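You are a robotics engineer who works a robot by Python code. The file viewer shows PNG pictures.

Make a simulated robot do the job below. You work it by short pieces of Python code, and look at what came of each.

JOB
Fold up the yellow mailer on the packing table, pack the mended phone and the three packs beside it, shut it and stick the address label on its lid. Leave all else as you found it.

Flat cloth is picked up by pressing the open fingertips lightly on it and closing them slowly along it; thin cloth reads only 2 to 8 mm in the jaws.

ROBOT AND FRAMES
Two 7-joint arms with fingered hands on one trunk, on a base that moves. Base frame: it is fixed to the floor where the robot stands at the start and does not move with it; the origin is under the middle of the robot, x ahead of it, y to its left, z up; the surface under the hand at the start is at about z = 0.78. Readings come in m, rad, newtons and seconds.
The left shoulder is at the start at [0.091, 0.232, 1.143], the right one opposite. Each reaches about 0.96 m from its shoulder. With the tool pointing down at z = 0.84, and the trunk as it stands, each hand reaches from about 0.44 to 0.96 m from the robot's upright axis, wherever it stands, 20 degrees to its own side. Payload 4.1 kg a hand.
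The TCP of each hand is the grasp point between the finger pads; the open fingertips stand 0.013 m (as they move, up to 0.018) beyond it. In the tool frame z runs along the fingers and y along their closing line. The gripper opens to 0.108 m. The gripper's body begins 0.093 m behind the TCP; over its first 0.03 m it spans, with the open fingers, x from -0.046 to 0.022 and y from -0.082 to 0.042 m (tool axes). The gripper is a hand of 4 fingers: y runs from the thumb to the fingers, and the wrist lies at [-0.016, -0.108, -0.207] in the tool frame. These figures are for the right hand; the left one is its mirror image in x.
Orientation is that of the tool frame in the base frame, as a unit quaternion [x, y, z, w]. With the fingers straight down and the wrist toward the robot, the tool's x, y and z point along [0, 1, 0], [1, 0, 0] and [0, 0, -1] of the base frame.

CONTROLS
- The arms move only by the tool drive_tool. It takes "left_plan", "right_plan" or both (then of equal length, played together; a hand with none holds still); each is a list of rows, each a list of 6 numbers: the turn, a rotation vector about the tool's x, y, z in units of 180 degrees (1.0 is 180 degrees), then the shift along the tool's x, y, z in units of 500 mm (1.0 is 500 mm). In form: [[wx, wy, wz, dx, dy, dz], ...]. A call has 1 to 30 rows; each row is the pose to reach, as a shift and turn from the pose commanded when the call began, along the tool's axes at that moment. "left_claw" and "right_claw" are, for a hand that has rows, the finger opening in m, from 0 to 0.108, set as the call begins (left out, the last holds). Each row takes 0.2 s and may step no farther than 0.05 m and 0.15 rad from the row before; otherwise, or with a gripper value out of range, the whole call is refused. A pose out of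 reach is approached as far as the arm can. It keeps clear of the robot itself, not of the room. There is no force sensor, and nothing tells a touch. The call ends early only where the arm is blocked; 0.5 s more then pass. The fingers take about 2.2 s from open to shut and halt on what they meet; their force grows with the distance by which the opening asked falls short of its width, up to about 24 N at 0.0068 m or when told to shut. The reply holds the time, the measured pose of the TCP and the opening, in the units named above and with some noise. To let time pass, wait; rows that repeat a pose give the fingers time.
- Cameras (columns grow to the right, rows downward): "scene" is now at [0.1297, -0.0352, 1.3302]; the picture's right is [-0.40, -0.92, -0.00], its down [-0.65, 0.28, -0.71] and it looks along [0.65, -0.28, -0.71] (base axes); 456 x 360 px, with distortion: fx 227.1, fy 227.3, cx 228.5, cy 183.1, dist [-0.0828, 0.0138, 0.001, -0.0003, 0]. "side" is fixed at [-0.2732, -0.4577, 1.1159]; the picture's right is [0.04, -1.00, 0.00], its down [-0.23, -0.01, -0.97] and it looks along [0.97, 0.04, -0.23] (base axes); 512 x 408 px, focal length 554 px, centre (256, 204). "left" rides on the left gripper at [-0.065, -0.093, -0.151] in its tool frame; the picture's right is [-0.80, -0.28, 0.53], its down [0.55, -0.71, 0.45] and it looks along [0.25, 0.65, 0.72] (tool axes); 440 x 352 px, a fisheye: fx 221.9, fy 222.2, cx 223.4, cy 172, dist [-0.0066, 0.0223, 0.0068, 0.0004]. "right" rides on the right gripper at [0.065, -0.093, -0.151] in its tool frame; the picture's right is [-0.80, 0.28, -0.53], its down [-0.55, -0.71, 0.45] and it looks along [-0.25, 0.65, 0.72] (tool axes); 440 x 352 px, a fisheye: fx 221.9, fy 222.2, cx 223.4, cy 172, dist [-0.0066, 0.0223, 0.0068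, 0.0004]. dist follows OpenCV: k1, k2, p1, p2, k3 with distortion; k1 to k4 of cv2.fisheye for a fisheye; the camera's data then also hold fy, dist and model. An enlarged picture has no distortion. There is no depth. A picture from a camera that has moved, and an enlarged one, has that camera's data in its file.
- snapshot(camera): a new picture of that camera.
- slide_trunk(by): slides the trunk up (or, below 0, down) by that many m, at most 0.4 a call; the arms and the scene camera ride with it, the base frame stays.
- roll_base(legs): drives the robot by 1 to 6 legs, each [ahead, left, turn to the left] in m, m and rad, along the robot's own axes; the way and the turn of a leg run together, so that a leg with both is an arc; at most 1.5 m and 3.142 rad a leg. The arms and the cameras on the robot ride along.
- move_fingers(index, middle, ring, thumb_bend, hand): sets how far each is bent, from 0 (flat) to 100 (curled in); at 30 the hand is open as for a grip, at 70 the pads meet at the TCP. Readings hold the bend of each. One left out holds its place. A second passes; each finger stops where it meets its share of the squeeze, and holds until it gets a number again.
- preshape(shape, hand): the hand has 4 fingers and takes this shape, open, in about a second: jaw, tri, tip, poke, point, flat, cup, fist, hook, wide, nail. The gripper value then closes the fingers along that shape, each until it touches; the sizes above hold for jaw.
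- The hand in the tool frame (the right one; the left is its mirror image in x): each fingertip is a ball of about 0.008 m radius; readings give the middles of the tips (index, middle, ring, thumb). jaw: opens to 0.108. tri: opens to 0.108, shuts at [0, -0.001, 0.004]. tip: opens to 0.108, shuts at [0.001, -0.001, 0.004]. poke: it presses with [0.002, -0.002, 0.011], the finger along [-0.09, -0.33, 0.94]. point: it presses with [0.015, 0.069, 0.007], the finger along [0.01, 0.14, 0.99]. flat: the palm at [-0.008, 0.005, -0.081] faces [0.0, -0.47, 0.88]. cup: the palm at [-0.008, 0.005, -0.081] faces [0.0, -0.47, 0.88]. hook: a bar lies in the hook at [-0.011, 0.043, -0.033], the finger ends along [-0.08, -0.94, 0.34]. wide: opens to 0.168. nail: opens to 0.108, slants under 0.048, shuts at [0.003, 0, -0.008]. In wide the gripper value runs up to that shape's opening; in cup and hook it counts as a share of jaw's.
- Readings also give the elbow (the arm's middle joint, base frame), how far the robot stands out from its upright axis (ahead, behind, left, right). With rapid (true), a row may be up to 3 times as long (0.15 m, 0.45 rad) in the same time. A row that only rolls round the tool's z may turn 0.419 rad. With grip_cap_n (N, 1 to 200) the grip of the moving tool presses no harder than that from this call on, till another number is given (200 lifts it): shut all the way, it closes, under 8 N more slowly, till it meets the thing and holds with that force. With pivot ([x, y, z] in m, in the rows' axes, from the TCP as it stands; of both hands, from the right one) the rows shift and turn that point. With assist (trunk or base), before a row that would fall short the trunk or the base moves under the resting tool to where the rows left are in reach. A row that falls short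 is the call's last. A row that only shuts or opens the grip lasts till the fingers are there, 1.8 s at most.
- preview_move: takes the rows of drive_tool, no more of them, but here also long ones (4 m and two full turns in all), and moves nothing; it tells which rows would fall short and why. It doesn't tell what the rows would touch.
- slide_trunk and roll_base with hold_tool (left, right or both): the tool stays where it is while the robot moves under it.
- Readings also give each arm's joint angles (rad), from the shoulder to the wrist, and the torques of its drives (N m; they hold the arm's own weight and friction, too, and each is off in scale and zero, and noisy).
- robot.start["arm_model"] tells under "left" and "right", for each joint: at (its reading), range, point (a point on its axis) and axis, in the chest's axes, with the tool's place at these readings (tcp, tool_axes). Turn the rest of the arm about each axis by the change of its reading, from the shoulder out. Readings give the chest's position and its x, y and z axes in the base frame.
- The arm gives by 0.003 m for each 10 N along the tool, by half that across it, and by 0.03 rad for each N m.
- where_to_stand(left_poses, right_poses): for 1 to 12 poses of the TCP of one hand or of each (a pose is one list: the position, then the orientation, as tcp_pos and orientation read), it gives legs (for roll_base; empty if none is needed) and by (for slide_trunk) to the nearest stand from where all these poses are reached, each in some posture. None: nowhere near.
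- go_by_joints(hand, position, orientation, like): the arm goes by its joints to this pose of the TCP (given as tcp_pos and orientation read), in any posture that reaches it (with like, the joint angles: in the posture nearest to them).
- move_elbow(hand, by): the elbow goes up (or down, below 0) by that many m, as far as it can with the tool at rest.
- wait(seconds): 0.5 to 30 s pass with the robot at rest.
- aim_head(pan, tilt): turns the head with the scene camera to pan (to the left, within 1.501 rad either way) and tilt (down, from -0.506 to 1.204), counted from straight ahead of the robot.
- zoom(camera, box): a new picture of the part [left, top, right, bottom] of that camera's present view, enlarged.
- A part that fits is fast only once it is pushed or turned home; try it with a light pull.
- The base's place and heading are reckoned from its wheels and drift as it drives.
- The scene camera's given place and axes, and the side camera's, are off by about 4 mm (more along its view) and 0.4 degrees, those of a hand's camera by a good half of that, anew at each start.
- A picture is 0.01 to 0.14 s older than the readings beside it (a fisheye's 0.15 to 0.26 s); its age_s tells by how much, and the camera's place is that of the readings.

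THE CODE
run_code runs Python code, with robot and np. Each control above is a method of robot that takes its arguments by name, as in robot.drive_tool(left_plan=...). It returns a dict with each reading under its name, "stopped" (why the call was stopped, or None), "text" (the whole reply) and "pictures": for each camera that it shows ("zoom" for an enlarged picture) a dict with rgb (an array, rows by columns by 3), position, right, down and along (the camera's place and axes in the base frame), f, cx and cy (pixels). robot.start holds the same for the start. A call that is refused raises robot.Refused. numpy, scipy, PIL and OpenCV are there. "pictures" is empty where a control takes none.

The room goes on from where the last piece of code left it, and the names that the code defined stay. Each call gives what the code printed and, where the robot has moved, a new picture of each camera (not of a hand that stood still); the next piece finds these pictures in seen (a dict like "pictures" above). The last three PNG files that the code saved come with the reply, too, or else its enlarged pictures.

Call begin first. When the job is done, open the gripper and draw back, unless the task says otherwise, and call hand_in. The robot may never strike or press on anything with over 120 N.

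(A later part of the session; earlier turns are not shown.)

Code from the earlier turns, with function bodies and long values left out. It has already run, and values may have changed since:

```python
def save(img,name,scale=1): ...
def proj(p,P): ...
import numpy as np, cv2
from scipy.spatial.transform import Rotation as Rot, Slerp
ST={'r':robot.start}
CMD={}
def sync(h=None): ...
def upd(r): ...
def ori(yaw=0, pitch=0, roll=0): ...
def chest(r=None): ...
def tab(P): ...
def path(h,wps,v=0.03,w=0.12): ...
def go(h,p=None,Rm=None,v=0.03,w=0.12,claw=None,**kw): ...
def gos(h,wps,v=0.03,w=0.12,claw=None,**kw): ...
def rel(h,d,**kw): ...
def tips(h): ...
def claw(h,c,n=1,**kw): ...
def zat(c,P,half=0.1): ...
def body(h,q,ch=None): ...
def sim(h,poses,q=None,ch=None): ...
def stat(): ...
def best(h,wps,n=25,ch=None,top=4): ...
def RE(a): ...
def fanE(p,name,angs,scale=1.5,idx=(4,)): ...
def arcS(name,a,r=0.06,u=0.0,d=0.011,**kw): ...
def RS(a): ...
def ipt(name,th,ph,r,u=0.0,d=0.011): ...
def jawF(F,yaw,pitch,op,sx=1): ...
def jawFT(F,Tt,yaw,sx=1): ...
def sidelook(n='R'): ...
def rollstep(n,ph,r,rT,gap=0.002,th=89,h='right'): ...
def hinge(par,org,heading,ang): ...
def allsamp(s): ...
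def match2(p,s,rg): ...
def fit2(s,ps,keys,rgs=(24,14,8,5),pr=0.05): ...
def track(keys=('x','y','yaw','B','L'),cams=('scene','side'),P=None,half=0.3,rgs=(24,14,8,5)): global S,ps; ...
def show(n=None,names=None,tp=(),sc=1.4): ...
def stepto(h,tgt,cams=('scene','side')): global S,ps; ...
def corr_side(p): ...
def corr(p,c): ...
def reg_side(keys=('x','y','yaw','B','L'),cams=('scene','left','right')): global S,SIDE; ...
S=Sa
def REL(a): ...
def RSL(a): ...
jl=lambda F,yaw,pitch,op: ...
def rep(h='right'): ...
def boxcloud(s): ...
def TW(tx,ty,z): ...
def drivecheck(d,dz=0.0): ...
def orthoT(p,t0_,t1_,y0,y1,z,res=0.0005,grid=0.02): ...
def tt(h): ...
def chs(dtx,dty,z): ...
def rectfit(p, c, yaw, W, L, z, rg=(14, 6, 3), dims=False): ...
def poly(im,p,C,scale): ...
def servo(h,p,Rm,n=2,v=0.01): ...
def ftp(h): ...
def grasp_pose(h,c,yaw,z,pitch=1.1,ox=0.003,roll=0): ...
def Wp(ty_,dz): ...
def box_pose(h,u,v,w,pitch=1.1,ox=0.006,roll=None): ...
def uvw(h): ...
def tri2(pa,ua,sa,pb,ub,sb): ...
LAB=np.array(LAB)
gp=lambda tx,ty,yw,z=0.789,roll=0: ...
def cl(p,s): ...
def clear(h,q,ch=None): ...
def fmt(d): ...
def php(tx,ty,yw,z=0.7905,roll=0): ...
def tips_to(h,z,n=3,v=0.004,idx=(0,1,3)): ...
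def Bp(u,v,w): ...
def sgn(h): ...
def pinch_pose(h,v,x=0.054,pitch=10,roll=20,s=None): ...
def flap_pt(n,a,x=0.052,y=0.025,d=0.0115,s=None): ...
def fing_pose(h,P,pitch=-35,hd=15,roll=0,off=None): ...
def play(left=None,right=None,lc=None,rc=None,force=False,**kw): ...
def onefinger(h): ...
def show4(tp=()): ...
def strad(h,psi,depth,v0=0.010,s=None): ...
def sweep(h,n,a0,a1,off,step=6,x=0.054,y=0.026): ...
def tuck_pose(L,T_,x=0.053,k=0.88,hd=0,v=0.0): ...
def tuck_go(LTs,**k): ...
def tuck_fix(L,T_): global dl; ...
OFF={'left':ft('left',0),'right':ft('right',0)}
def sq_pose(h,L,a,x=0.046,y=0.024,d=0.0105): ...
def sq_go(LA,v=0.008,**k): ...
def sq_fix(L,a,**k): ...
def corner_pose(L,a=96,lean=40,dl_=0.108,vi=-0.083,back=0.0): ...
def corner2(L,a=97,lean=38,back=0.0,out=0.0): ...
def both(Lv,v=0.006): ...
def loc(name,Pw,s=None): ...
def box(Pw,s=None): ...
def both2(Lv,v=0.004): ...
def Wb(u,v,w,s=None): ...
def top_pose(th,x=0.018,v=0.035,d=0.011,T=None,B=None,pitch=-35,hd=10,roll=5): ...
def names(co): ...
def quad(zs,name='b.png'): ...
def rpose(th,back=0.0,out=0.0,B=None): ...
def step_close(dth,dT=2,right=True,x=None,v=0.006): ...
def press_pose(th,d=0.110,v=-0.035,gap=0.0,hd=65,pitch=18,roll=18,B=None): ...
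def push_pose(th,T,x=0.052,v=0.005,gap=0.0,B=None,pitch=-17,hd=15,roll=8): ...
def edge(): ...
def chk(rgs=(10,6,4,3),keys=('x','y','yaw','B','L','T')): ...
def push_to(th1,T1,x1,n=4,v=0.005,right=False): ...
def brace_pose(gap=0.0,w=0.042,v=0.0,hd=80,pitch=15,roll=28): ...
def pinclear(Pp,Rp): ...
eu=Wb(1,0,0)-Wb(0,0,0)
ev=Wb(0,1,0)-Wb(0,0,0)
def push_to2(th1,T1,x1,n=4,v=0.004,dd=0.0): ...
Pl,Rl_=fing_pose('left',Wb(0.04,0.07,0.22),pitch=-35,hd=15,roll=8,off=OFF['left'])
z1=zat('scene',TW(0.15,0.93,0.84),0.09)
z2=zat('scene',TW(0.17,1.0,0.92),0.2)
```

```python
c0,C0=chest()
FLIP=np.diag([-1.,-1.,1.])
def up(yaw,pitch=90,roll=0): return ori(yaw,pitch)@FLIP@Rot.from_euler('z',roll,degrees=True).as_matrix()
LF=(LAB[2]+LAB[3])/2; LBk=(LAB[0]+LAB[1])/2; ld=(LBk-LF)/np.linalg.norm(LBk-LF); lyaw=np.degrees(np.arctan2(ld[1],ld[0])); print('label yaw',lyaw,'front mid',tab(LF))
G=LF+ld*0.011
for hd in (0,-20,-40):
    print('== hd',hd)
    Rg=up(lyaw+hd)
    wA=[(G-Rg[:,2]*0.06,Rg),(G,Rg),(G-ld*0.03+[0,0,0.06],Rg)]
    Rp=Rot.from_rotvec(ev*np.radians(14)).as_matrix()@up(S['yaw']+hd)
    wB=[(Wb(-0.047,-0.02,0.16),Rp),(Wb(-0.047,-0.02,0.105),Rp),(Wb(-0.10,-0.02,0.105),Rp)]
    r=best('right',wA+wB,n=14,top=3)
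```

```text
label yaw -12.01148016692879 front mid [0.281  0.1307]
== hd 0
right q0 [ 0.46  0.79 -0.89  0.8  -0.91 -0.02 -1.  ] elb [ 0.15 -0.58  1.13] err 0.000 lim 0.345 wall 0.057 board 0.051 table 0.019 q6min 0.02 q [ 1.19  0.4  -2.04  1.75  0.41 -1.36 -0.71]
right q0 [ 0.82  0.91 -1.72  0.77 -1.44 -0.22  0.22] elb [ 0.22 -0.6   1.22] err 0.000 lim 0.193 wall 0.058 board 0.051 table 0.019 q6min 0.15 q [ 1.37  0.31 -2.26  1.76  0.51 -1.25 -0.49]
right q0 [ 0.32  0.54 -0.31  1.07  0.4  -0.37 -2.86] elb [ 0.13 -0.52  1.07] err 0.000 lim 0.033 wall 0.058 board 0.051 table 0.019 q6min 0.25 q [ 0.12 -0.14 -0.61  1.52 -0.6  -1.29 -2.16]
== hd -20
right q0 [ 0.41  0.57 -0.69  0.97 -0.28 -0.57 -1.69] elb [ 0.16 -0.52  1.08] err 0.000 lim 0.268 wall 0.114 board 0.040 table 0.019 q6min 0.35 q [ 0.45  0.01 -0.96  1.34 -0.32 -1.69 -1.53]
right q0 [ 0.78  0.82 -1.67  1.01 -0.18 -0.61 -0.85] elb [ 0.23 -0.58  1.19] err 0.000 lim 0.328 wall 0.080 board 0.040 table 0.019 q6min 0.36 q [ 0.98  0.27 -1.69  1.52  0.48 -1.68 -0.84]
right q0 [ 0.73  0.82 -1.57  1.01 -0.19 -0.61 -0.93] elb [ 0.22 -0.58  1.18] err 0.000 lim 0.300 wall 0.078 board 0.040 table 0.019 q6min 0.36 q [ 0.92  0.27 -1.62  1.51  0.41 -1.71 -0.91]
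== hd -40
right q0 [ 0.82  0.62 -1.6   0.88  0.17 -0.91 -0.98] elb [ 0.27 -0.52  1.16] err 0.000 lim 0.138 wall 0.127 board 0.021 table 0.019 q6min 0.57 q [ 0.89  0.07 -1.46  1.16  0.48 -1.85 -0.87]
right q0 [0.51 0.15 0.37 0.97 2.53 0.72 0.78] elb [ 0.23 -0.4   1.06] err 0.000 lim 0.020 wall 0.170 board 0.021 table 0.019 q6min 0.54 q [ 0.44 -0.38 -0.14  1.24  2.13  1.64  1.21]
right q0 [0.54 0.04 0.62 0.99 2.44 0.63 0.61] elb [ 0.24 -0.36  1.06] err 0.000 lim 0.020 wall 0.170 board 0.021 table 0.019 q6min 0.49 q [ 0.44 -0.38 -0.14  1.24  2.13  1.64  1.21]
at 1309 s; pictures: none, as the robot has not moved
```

```python
HD=-18
Rg=up(lyaw+HD)
Pst=TW(0.20,0.24,0.97)
pr_,Rr_=CMD['right']
print('now',tab(pr_),pr_[2])
mid=TW(0.17,0.33,1.03)
w=[(mid,Rr_),(Pst+[0,0,0.03],Rg),(Pst,Rg)]
pl=path('right',w)
d_=sim('right',pl[::2]); print(len(pl),fmt(d_))
print(np.round(np.array(d_['Q'])[::max(1,len(d_['Q'])//10)],2))
print(np.degrees(np.linalg.norm(Rot.from_matrix(Rr_.T@Rg).as_rotvec())))
```

```text
now [0.1285 0.5026] 0.9840402948129274
31 err 0.000 lim 0.635 wall 0.059 board 0.179 table 0.134 q6min 1.03 q [ 0.53  0.89 -1.08  1.62 -0.07 -1.03 -1.48]
[[ 0.39  0.45 -0.24  1.77  1.03 -1.16 -0.21]
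 [ 0.41  0.52 -0.18  1.73  1.14 -1.18 -0.27]
 [ 0.44  0.59 -0.12  1.65  1.25 -1.21 -0.35]
 [ 0.48  0.65 -0.07  1.55  1.34 -1.25 -0.44]
 [ 0.53  0.69 -0.15  1.55  1.3  -1.3  -0.56]
 [ 0.56  0.72 -0.23  1.57  1.23 -1.33 -0.68]
 [ 0.59  0.74 -0.32  1.59  1.16 -1.36 -0.78]
 [ 0.61  0.76 -0.41  1.63  1.06 -1.37 -0.88]
 [ 0.63  0.78 -0.5   1.67  0.96 -1.37 -0.98]
 [ 0.63  0.8  -0.59  1.71  0.84 -1.36 -1.07]
 [ 0.63  0.83 -0.69  1.74  0.71 -1.35 -1.17]
 [ 0.62  0.85 -0.78  1.76  0.57 -1.31 -1.25]
 [ 0.6   0.87 -0.87  1.77  0.41 -1.27 -1.34]
 [ 0.59  0.9  -0.96  1.76  0.25 -1.21 -1.42]
 [ 0.57  0.92 -1.03  1.72  0.07 -1.13 -1.48]
 [ 0.53  0.89 -1.08  1.62 -0.07 -1.03 -1.48]]
152.22964893772485
at 1309 s; pictures: none, as the robot has not moved
```

```python
from scipy.spatial.transform import Slerp
sl=Slerp([0,1],Rot.from_matrix([Rr_,Rg]))
w=[(TW(0.17,0.42,1.04),Rr_),(TW(0.19,0.38,1.04),sl(0.5).as_matrix()),(Pst+[0,0,0.03],Rg),(Pst,Rg)]
print(fmt(sim('right',path('right',w)[::2])))
gos('right',w,v=0.03,w=0.08)
claw('right',0.022,4,grip_cap_n=10)
stat(); ftp('right')
quad([zat('side',Pst-Rg[:,2]*0.04,0.12),zat('left',Pst-Rg[:,2]*0.04,0.12),zat('scene',Pst-Rg[:,2]*0.04,0.12),zat('right',TW(0.3,0.13,0.855),0.12)])
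```

```text
err 0.000 lim 0.568 wall 0.055 board 0.179 table 0.134 q6min 1.03 q [ 0.6   0.93 -1.19  1.63 -0.06 -1.03 -1.4 ]
left [ 0.6643 -0.1468  1.0418] err [0.7 0.  1.5] rot [0.3 0.  0.1] fingers 0.0338 q [ 1.62  0.44 -1.8   1.16  2.01 -1.05  0.34] elb [0.5  0.1  1.41] clr [0.31 0.12 0.29]
right [ 0.6218 -0.5781  0.9719] err [-1.2 -0.3  1.9] rot [ 0.1 -0.4 -0.2] tip 0.0217 q [ 0.6   0.95 -1.19  1.66 -0.06 -1.05 -1.38] elb [ 0.17 -0.62  1.19] clr [0.05 0.18 0.14]
0.0217 [[-0.0004, 0.0178, 0.004], [-0.0095, -0.0036, -0.0495], [-0.0275, -0.0084, -0.06], [-0.0009, -0.0196, 0.0027]]
at 1320 s; pictures: scene, right, side, b.png
```

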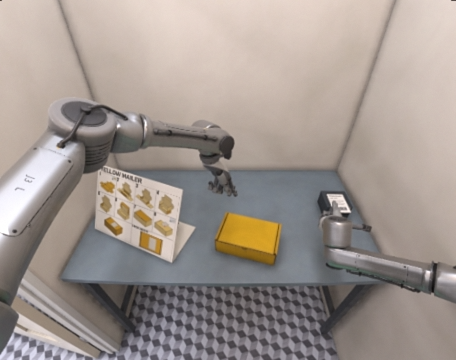

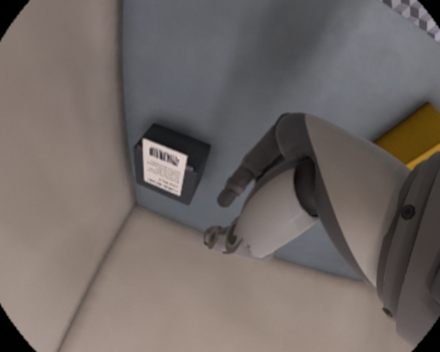

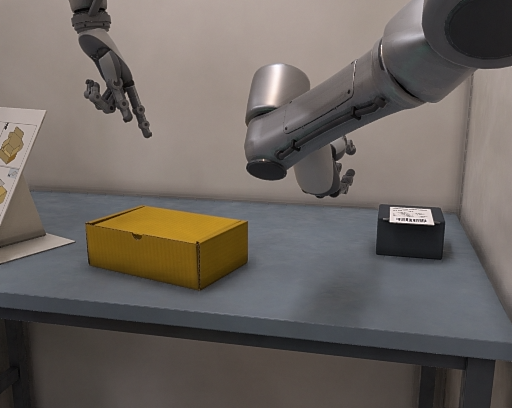

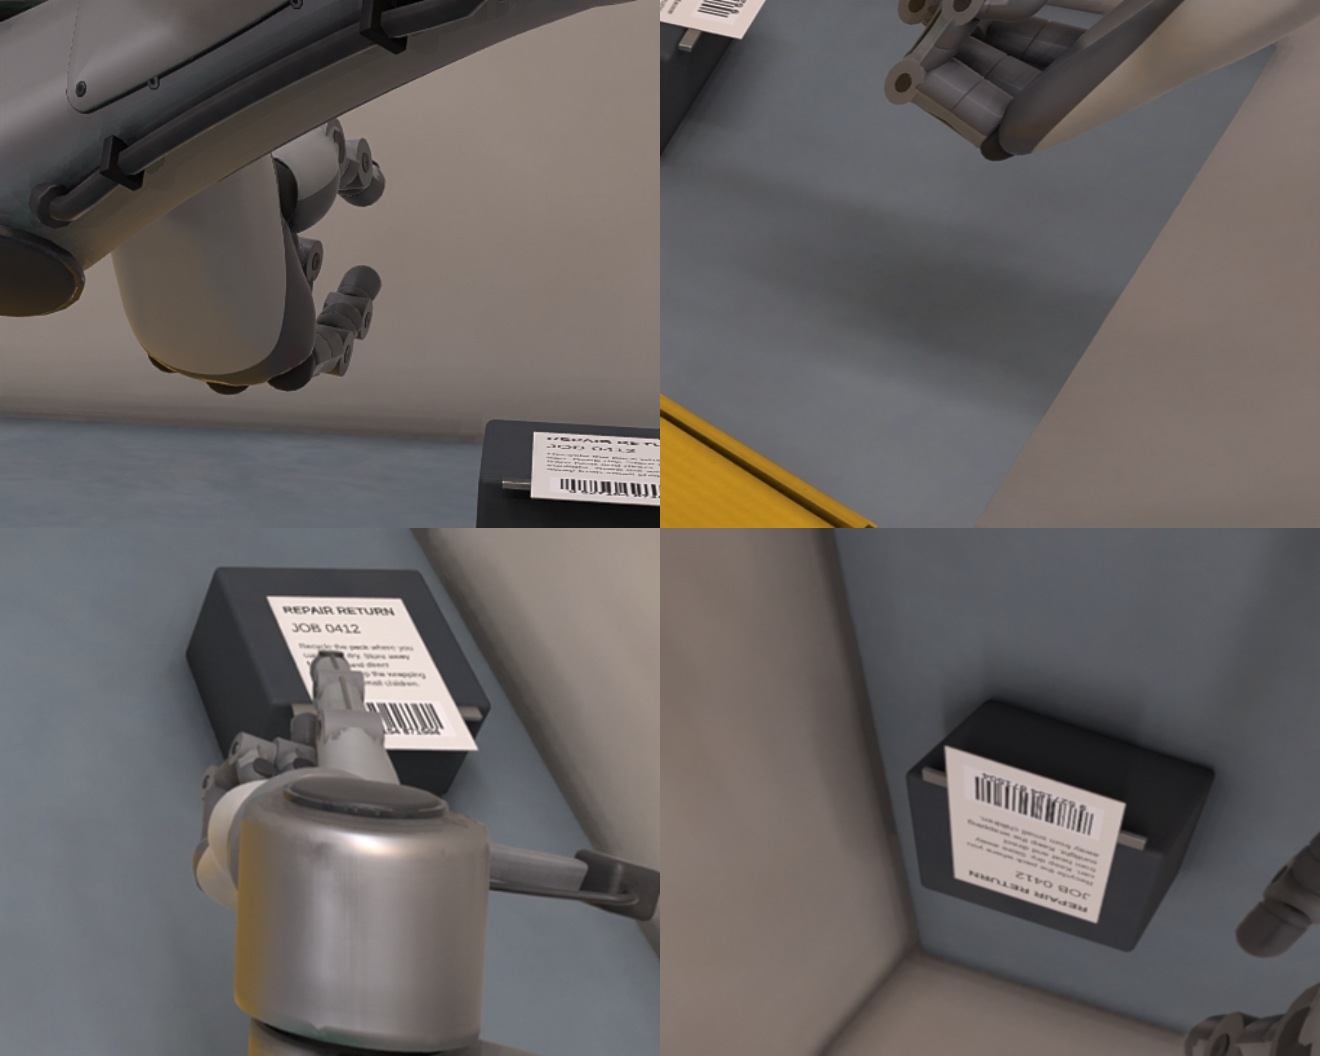

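```python
upd(robot.move_elbow(hand='right',by=-0.07)); sync('right'); stat()
Pa=G-Rg[:,2]*0.05
w=[(Pa-Rg[:,2]*0.02+[0,0,0.05],Rg),(Pa,Rg)]
print(fmt(sim('right',path('right',w+[(G,Rg),(G-ld*0.03+[0,0,0.06],Rg)]))))
```

```text
left [ 0.6643 -0.1466  1.042 ] err [0.7 0.2 1.7] rot [0.3 0.  0.1] fingers 0.0338 q [ 1.62  0.44 -1.8   1.16  2.01 -1.06  0.34] elb [0.5  0.1  1.41] clr [0.31 0.12 0.29]
right [ 0.6219 -0.5783  0.9724] err [0. 0. 0.] rot [0. 0. 0.] tip 0.0217 q [ 0.4   0.79 -0.83  1.64 -0.11 -1.06 -1.7 ] elb [ 0.13 -0.58  1.12] clr [0.09 0.18 0.14]
err 0.000 lim 0.577 wall 0.085 board 0.042 table 0.019 q6min 0.34 q [ 0.51  0.76 -0.86  1.11 -0.06 -0.62 -1.7 ]
at 1321 s; pictures: scene, right, side
```

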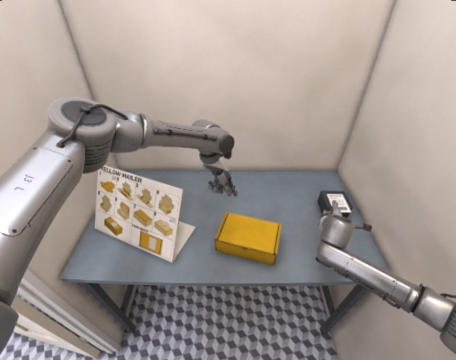

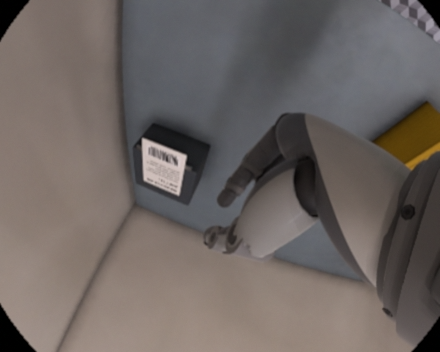

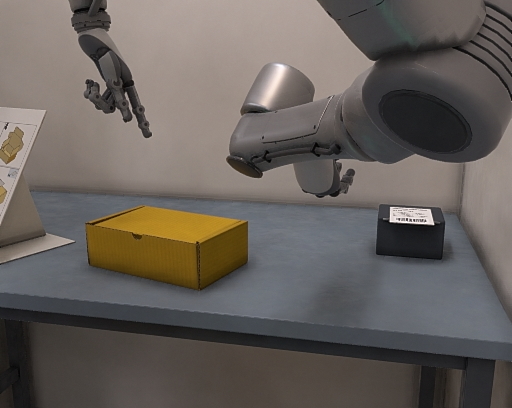

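```python
zA=zat('right',LAB.mean(0),0.09)
gos('right',w,v=0.02)
dR=servo('right',Pa,Rg); print(dR); stat()
def draw(p,pts,polys=(),sz=(660,528)):
    sc=sz[0]/p['rgb'].shape[1]; im=cv2.resize(p['rgb'],sz).copy()
    for Pq in polys:
        uv=np.array([proj(p,q) for q in Pq]).reshape(-1,2)
        cv2.polylines(im,[np.round(((uv+0.5)*sc-0.5)*16).astype(np.int32)],True,(0,90,255),1,cv2.LINE_AA,4)
    for q in pts:
        uv=np.array(proj(p,q)).reshape(2); r_=0.008*p['f']*sc/np.dot(q-np.array(p['position']),p['along'])
        cv2.circle(im,tuple(np.round((uv+0.5)*sc-0.5).astype(int).tolist()),int(r_),(255,0,0),1,cv2.LINE_AA)
    return im
def quad2(zs,pts=(),polys=(),name='b.png'):
    ims=[draw(z,pts,polys) for z in zs]
    save(np.vstack([np.hstack(ims[:2]),np.hstack(ims[2:])]) if len(ims)==4 else np.hstack(ims),name)
zB=zat('right',LF+ld*0.02,0.09); zS=zat('side',LF,0.09); zC=zat('scene',LF+ld*0.02,0.09)
quad2([zA,zB,zS,zC],tips('right')[[0,3]],[LAB])
```

```text
[0.0006 0.0005 0.0004]
left [ 0.6642 -0.1468  1.0417] err [0.6 0.  1.4] rot [0.3 0.  0.1] fingers 0.0338 q [ 1.62  0.44 -1.8   1.16  2.01 -1.05  0.34] elb [0.5  0.1  1.41] clr [0.31 0.12 0.29]
right [ 0.6514 -0.6769  0.8557] err [-1.  -0.8  0. ] rot [-0.3  0.1 -0.1] tip 0.0217 q [ 0.46  0.65 -0.83  0.97 -0.25 -0.54 -1.59] elb [ 0.17 -0.54  1.1 ] clr [0.13 0.09 0.02]
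at 1324 s; pictures: scene, right, side, b.png
```

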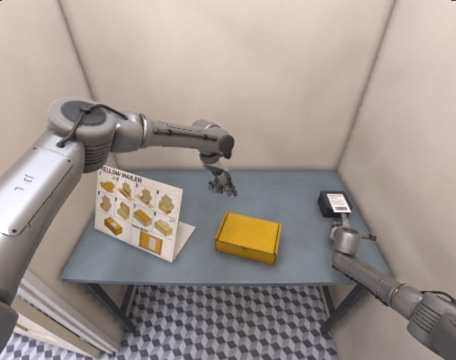

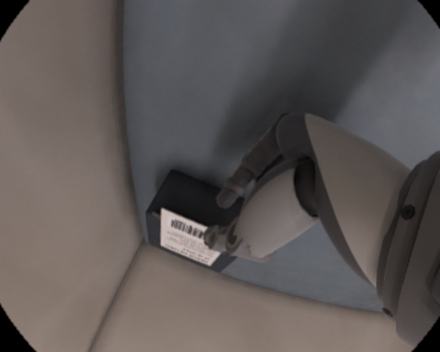

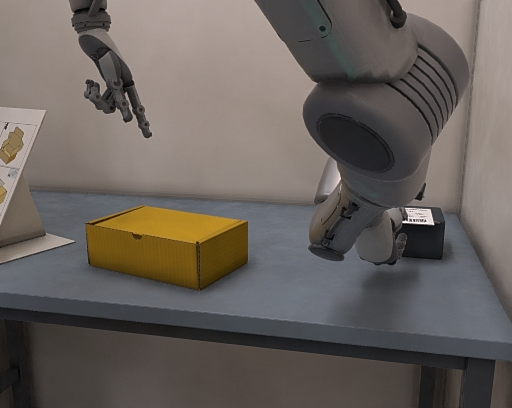

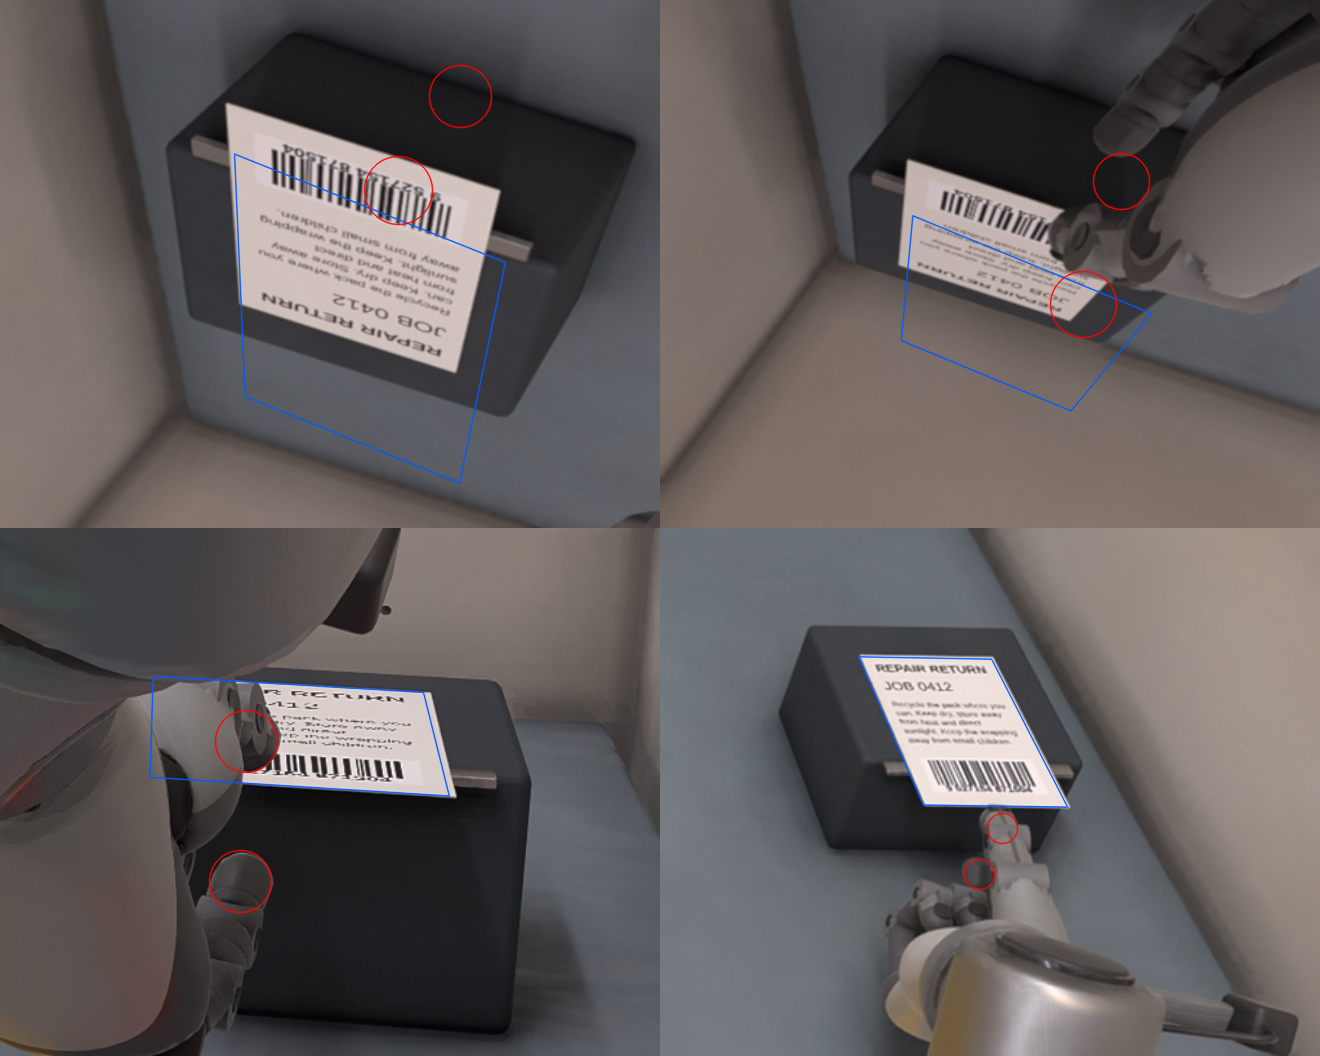

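```python
print([z['rgb'].shape for z in (zA,zB,zS,zC)])
def draw(p,pts,polys=(),sz=(660,528)):
    H,W_=p['rgb'].shape[:2]; sc=min(sz[0]/W_,sz[1]/H); im=np.zeros((sz[1],sz[0],3),np.uint8)
    r=cv2.resize(p['rgb'],(int(W_*sc),int(H*sc))); im[:r.shape[0],:r.shape[1]]=r
    for Pq in polys:
        uv=np.array([proj(p,q) for q in Pq]).reshape(-1,2)
        cv2.polylines(im,[np.round(((uv+0.5)*sc-0.5)*16).astype(np.int32)],True,(0,90,255),1,cv2.LINE_AA,4)
    for q in pts:
        uv=np.array(proj(p,q)).reshape(2); r_=0.008*p['f']*sc/np.dot(q-np.array(p['position']),p['along'])
        cv2.circle(im,tuple(np.round((uv+0.5)*sc-0.5).astype(int).tolist()),int(r_),(255,0,0),1,cv2.LINE_AA)
    return im
quad2([zA,zB],tips('right')[[0,3]],[LAB])
print(tab(tips('right')[[0,3]]),tips('right')[[0,3],2])
```

```text
[(440, 440, 3), (440, 440, 3), (408, 512, 3), (360, 456, 3)]
[[0.2487 0.146 ]
 [0.2476 0.1471]] [0.8379 0.8753]
at 1324 s; pictures: b.png
```

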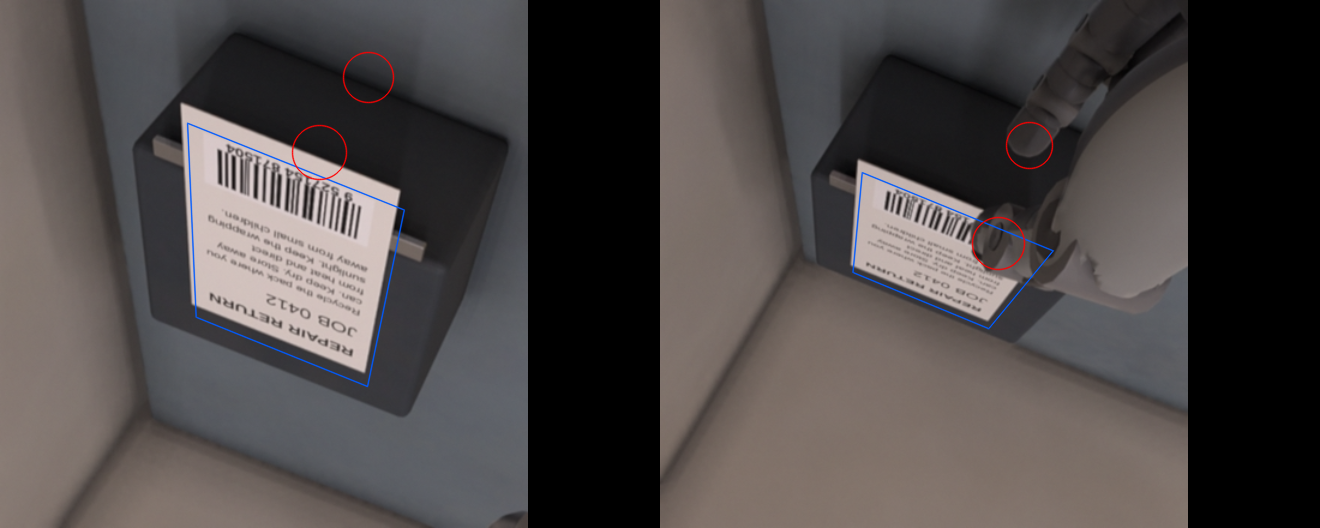

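```python
G=LF+ld*0.0065; G[2]=0.8542
go('right',G-Rg[:,2]*0.012+dR,Rg,v=0.008)
dR=servo('right',G,Rg,v=0.004); print(dR)
print('tips along label',np.round((tips('right')[[0,3]]-LF)@ld,4),tips('right')[[0,3],2])
quad2([zat('right',LF+ld*0.012,0.05),zat('left',LF+ld*0.012,0.07),zat('side',LF,0.07),zat('scene',LF+ld*0.02,0.08)],tips('right')[[0,3]],[LAB]); stat()
```

```text
[-0.0006  0.0002 -0.0011]
tips along label [0.01   0.0091] [0.8344 0.8718]
left [ 0.6643 -0.1468  1.0417] err [0.7 0.  1.4] rot [0.3 0.  0.1] fingers 0.0338 q [ 1.62  0.44 -1.8   1.16  2.01 -1.05  0.34] elb [0.5  0.1  1.41] clr [0.31 0.12 0.29]
right [ 0.6902 -0.7013  0.8522] err [ 0.1 -0.9 -0.9] rot [-0.5  0.2 -0.4] tip 0.0217 q [ 0.58  0.57 -0.85  0.67 -0.25 -0.38 -1.58] elb [ 0.22 -0.51  1.11] clr [0.11 0.05 0.02]
at 1329 s; pictures: scene, right, side, b.png
```

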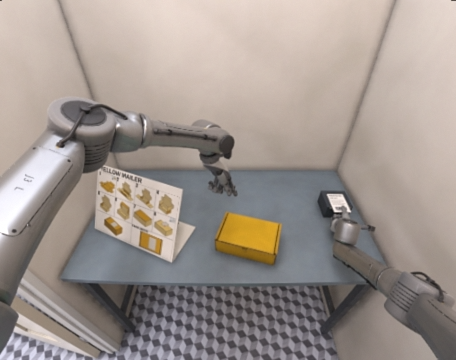

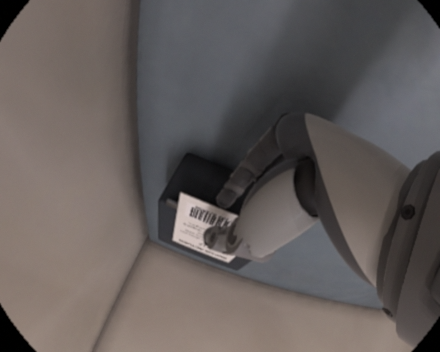

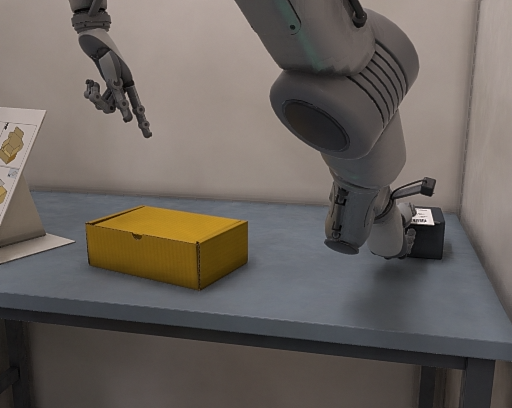

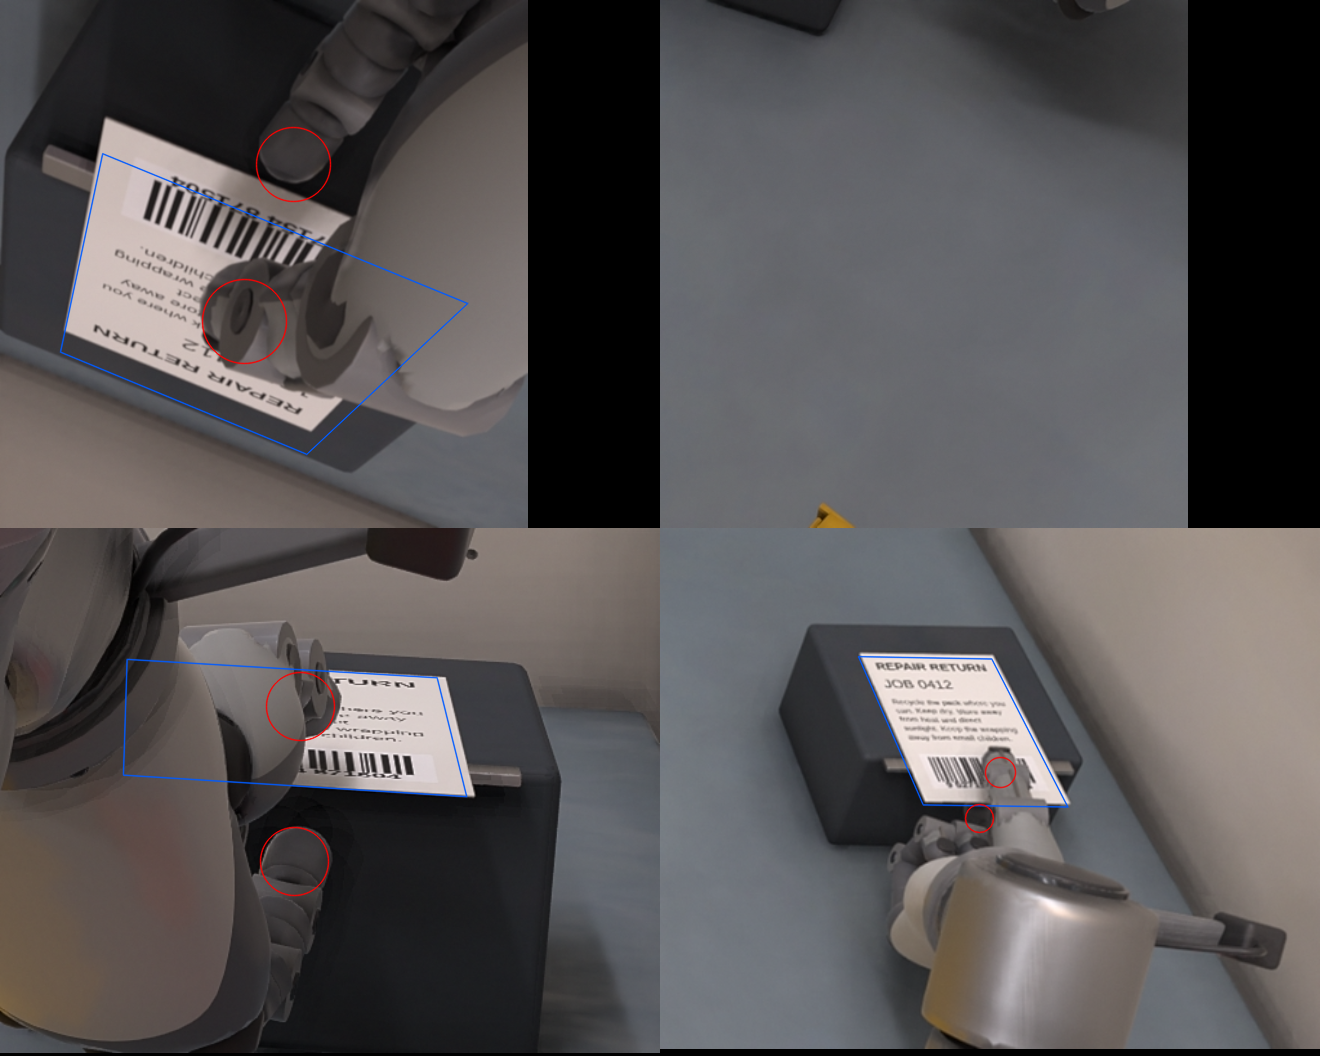

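```python
rel('right',ld*0.0015+[0,0,0.0005],v=0.003)
claw('right',0.010,4,grip_cap_n=10)
print(np.round((tips('right')[[0,3]]-LF)@ld,4),tips('right')[[0,3],2])
claw('right',0.0,6,grip_cap_n=10)
print(np.round((tips('right')[[0,3]]-LF)@ld,4),tips('right')[[0,3],2]); ftp('right')
quad2([zat('right',LF+ld*0.012,0.05),zat('right',LF+ld*0.04,0.1),zat('side',LF,0.07),zat('scene',LF+ld*0.02,0.08)],tips('right')[[0,3]],[LAB])
```

```text
[0.0076 0.0088] [0.8502 0.8632]
[0.0092 0.0084] [0.8504 0.8626]
0.0052 [[0.0018, 0.0044, 0.0035], [-0.0093, -0.001, -0.0632], [-0.0267, -0.0036, -0.0709], [0.0007, -0.0078, 0.0023]]
at 1333 s; pictures: scene, right, side, b.png
```

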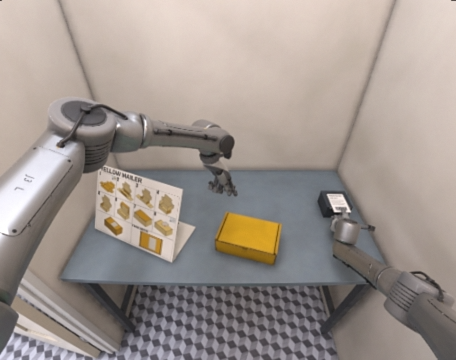

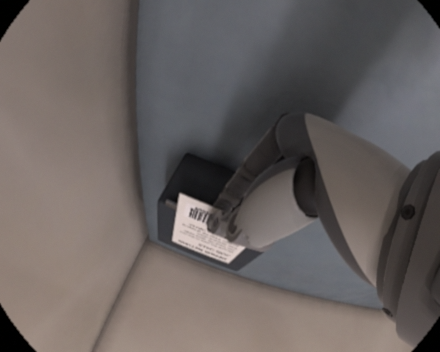

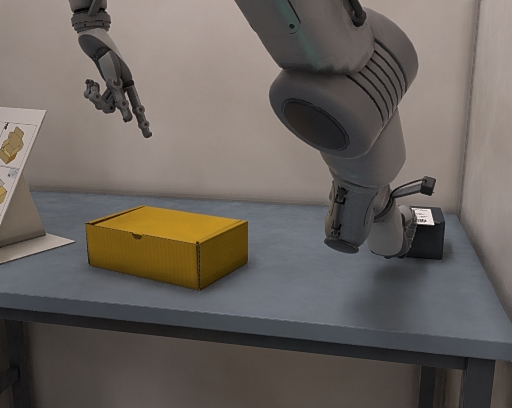

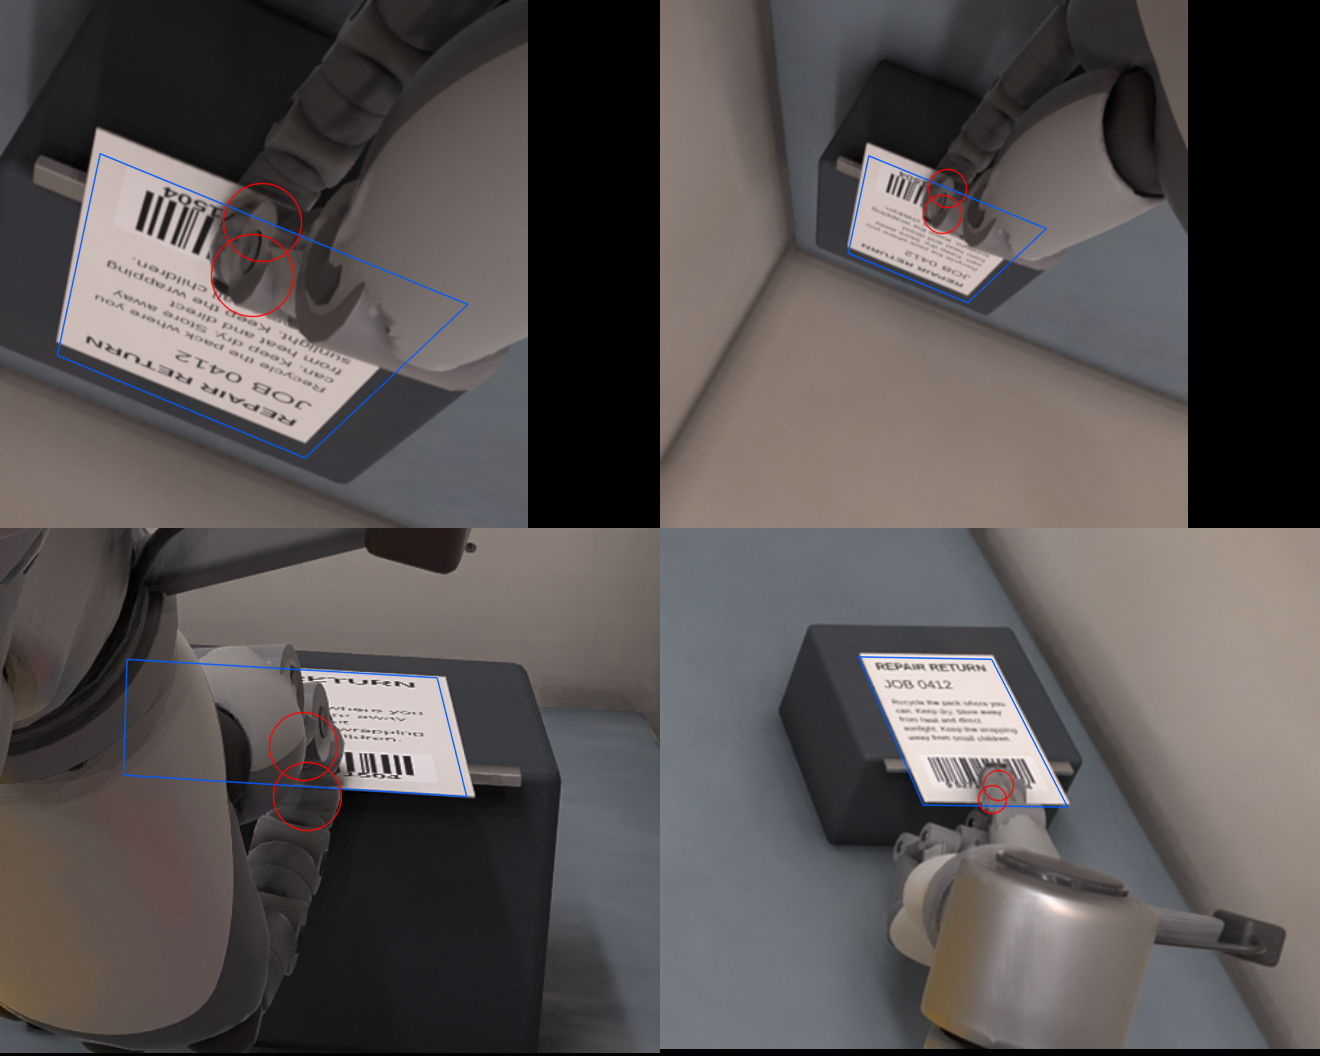

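```python
rel('right',-ld*0.007+[0,0,0.002],v=0.002)
print(np.round((tips('right')[[0,3]]-LF)@ld,4),tips('right')[[0,3],2]); ftp('right')
quad2([zat('right',LF+ld*0.012,0.05),zat('right',LF+ld*0.04,0.1),zat('side',LF,0.07),zat('scene',LF+ld*0.02,0.08)],tips('right')[[0,3]],[LAB])
```

```text
[0.0027 0.0021] [0.8521 0.8637]
0.0018 [[0.0018, 0.0044, 0.0035], [-0.0093, -0.001, -0.0632], [-0.0267, -0.0036, -0.0709], [0.0006, -0.0072, 0.0025]]
at 1334 s; pictures: scene, right, side, b.png
```

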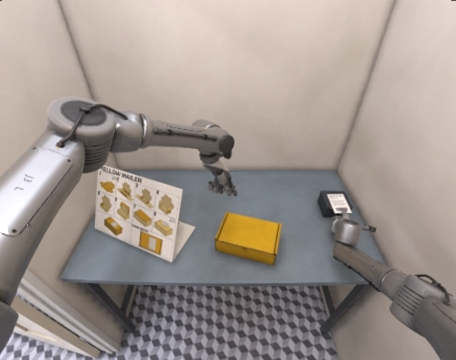

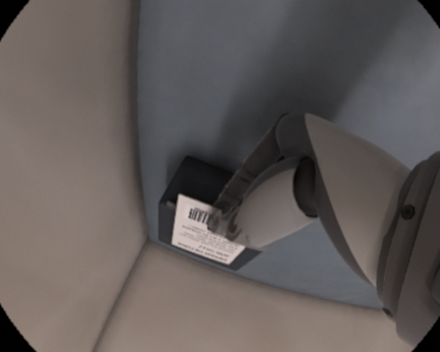

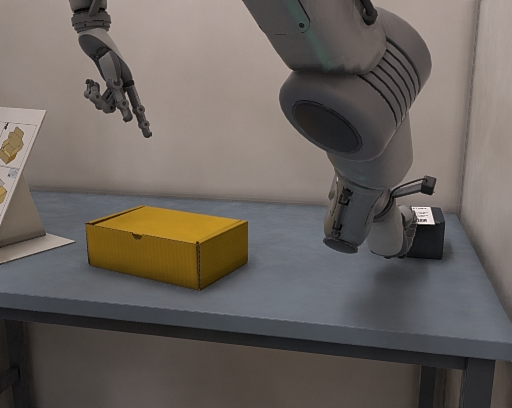

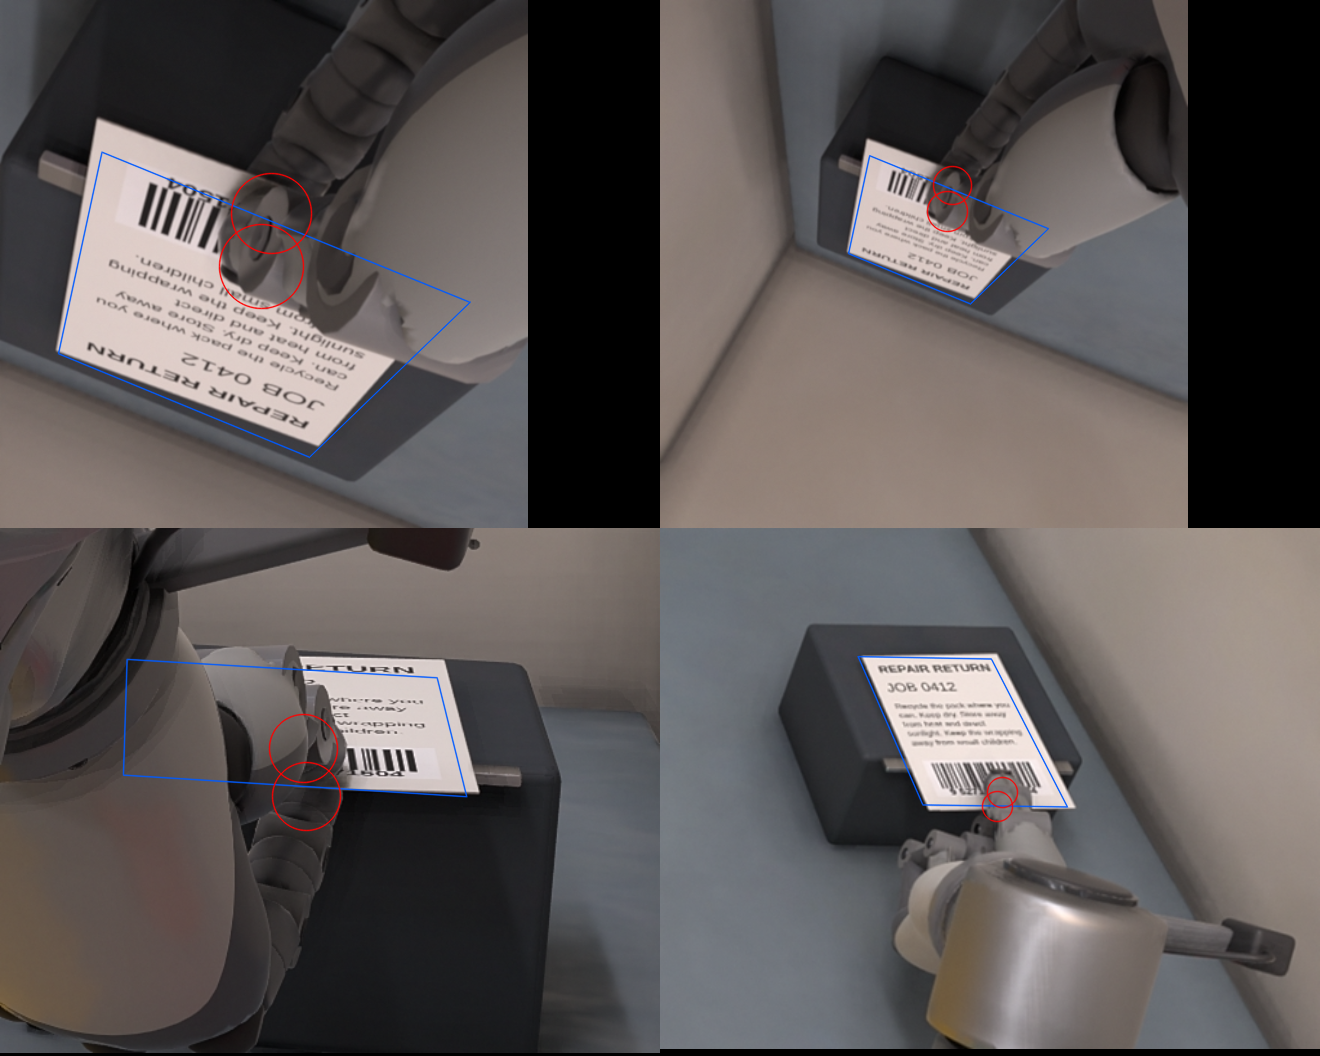

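```python
rel('right',-ld*0.015+[0,0,0.02],v=0.006)
rel('right',-ld*0.04+[0,0,0.06],v=0.015)
stat(); ftp('right')
pt_=tips('right')[[0,3]].mean(0)
quad2([zat('right',pt_+ld*0.045,0.08),zat('left',pt_+ld*0.04,0.1),zat('side',pt_+ld*0.04,0.09),zat('scene',pt_+ld*0.04,0.09)],tips('right')[[0,3]])
```

```text
left [ 0.6646 -0.1467  1.0416] err [1.  0.1 1.3] rot [0.3 0.  0.1] fingers 0.0338 q [ 1.62  0.44 -1.8   1.16  2.01 -1.06  0.34] elb [0.5  0.1  1.41] clr [0.31 0.12 0.29]
right [ 0.6321 -0.6866  0.9353] err [ 1.2  1.2 -0.2] rot [-0.4  0.2 -0.1] tip 0.0028 q [ 0.43  0.85 -0.84  1.35 -0.06 -0.74 -1.68] elb [ 0.13 -0.6   1.14] clr [0.07 0.12 0.1 ]
0.0028 [[0.0018, 0.0044, 0.0035], [-0.0093, -0.001, -0.0632], [-0.0267, -0.0036, -0.0709], [0.0006, -0.0072, 0.0025]]
at 1337 s; pictures: scene, right, side, b.png
```

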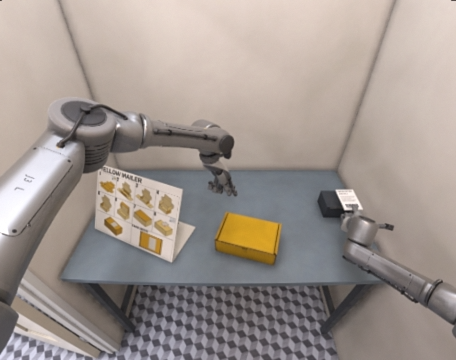

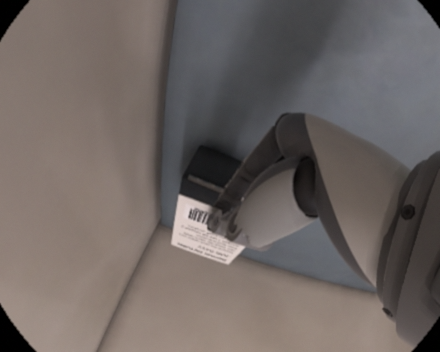

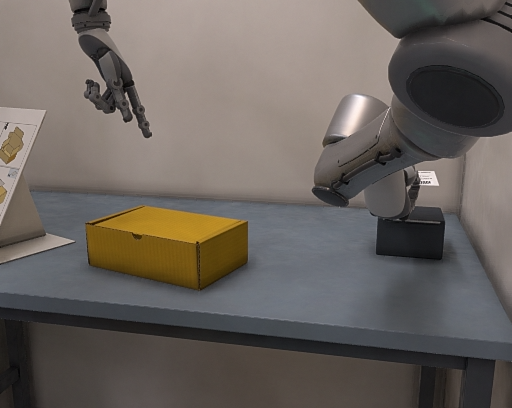

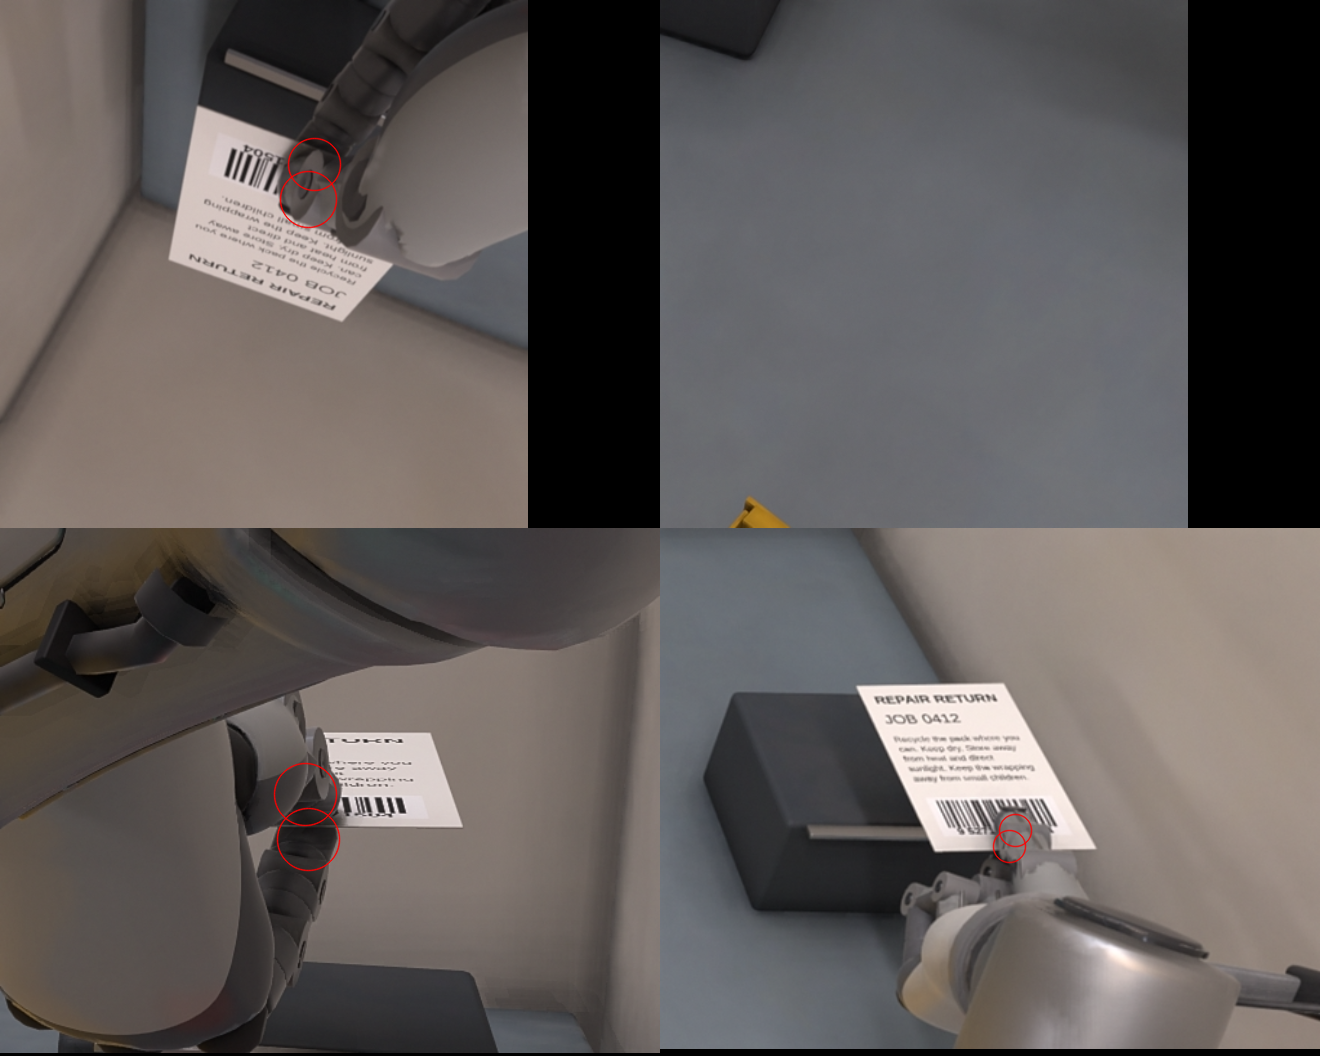

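```python
def tilt(a): return Rot.from_rotvec(ev*np.radians(a)).as_matrix()
Rp=tilt(14)@up(S['yaw']+HD)
print(np.round(box(Wb(0,0,0)+Rp.T),2))
Ph=Wb(-0.052,-0.02,0.16)
w=[(CMD['right'][0]+ev*0.08+[0,0,0.03],Rg),(Wb(-0.052,-0.10,0.18),Rp),(Ph,Rp)]
d_=sim('right',path('right',w+[(Wb(-0.052,-0.02,0.105),Rp),(Wb(-0.10,-0.02,0.105),Rp)])[::2]); print(fmt(d_))
Pq,rq=body('right',d_['Q'][-1]); Pq2,rq2=body('left',ST['r']['left_joint angles'])
print('arm-arm',(np.linalg.norm(Pq[:,None]-Pq2[None],axis=2)-rq[:,None]-rq2[None]).min())
gos('right',w,v=0.025,w=0.08)
stat(); ftp('right')
pt_=tips('right')[[0,3]].mean(0)
ZS=[zat('right',pt_+eu*0.045,0.08),zat('left',pt_+eu*0.04-[0,0,0.03],0.14),zat('side',pt_+eu*0.04-[0,0,0.03],0.13),zat('scene',pt_+eu*0.04,0.13)]
quad2(ZS,tips('right')[[0,3]])
```

```text
[[-0.3  -0.95  0.07]
 [-0.24 -0.   -0.97]
 [ 0.92 -0.31 -0.23]]
err 0.000 lim 0.175 wall 0.077 board 0.115 table 0.075 q6min 0.79 q [ 0.57  0.12 -1.1   1.36 -0.11 -1.69 -1.43]
arm-arm 0.1703554760276221
left [ 0.6638 -0.144   1.04  ] err [ 0.2  2.8 -0.3] rot [0.1 0.2 0.3] fingers 0.0338 q [ 1.62  0.44 -1.8   1.16  2.01 -1.05  0.34] elb [0.5  0.1  1.41] clr [0.31 0.12 0.29]
right [ 0.6048 -0.2653  0.9415] err [ 1.  -0.3 -2.6] rot [-0.3 -0.2 -0.1] tip 0.004 q [ 0.63  0.14 -1.04  1.44 -0.08 -1.78 -1.49] elb [ 0.25 -0.36  1.07] clr [0.33 0.2  0.13]
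0.004 [[0.0018, 0.0044, 0.0035], [-0.0093, -0.001, -0.0632], [-0.0267, -0.0036, -0.0709], [0.0011, -0.0081, 0.0019]]
at 1342 s; pictures: scene, right, side, b.png
```

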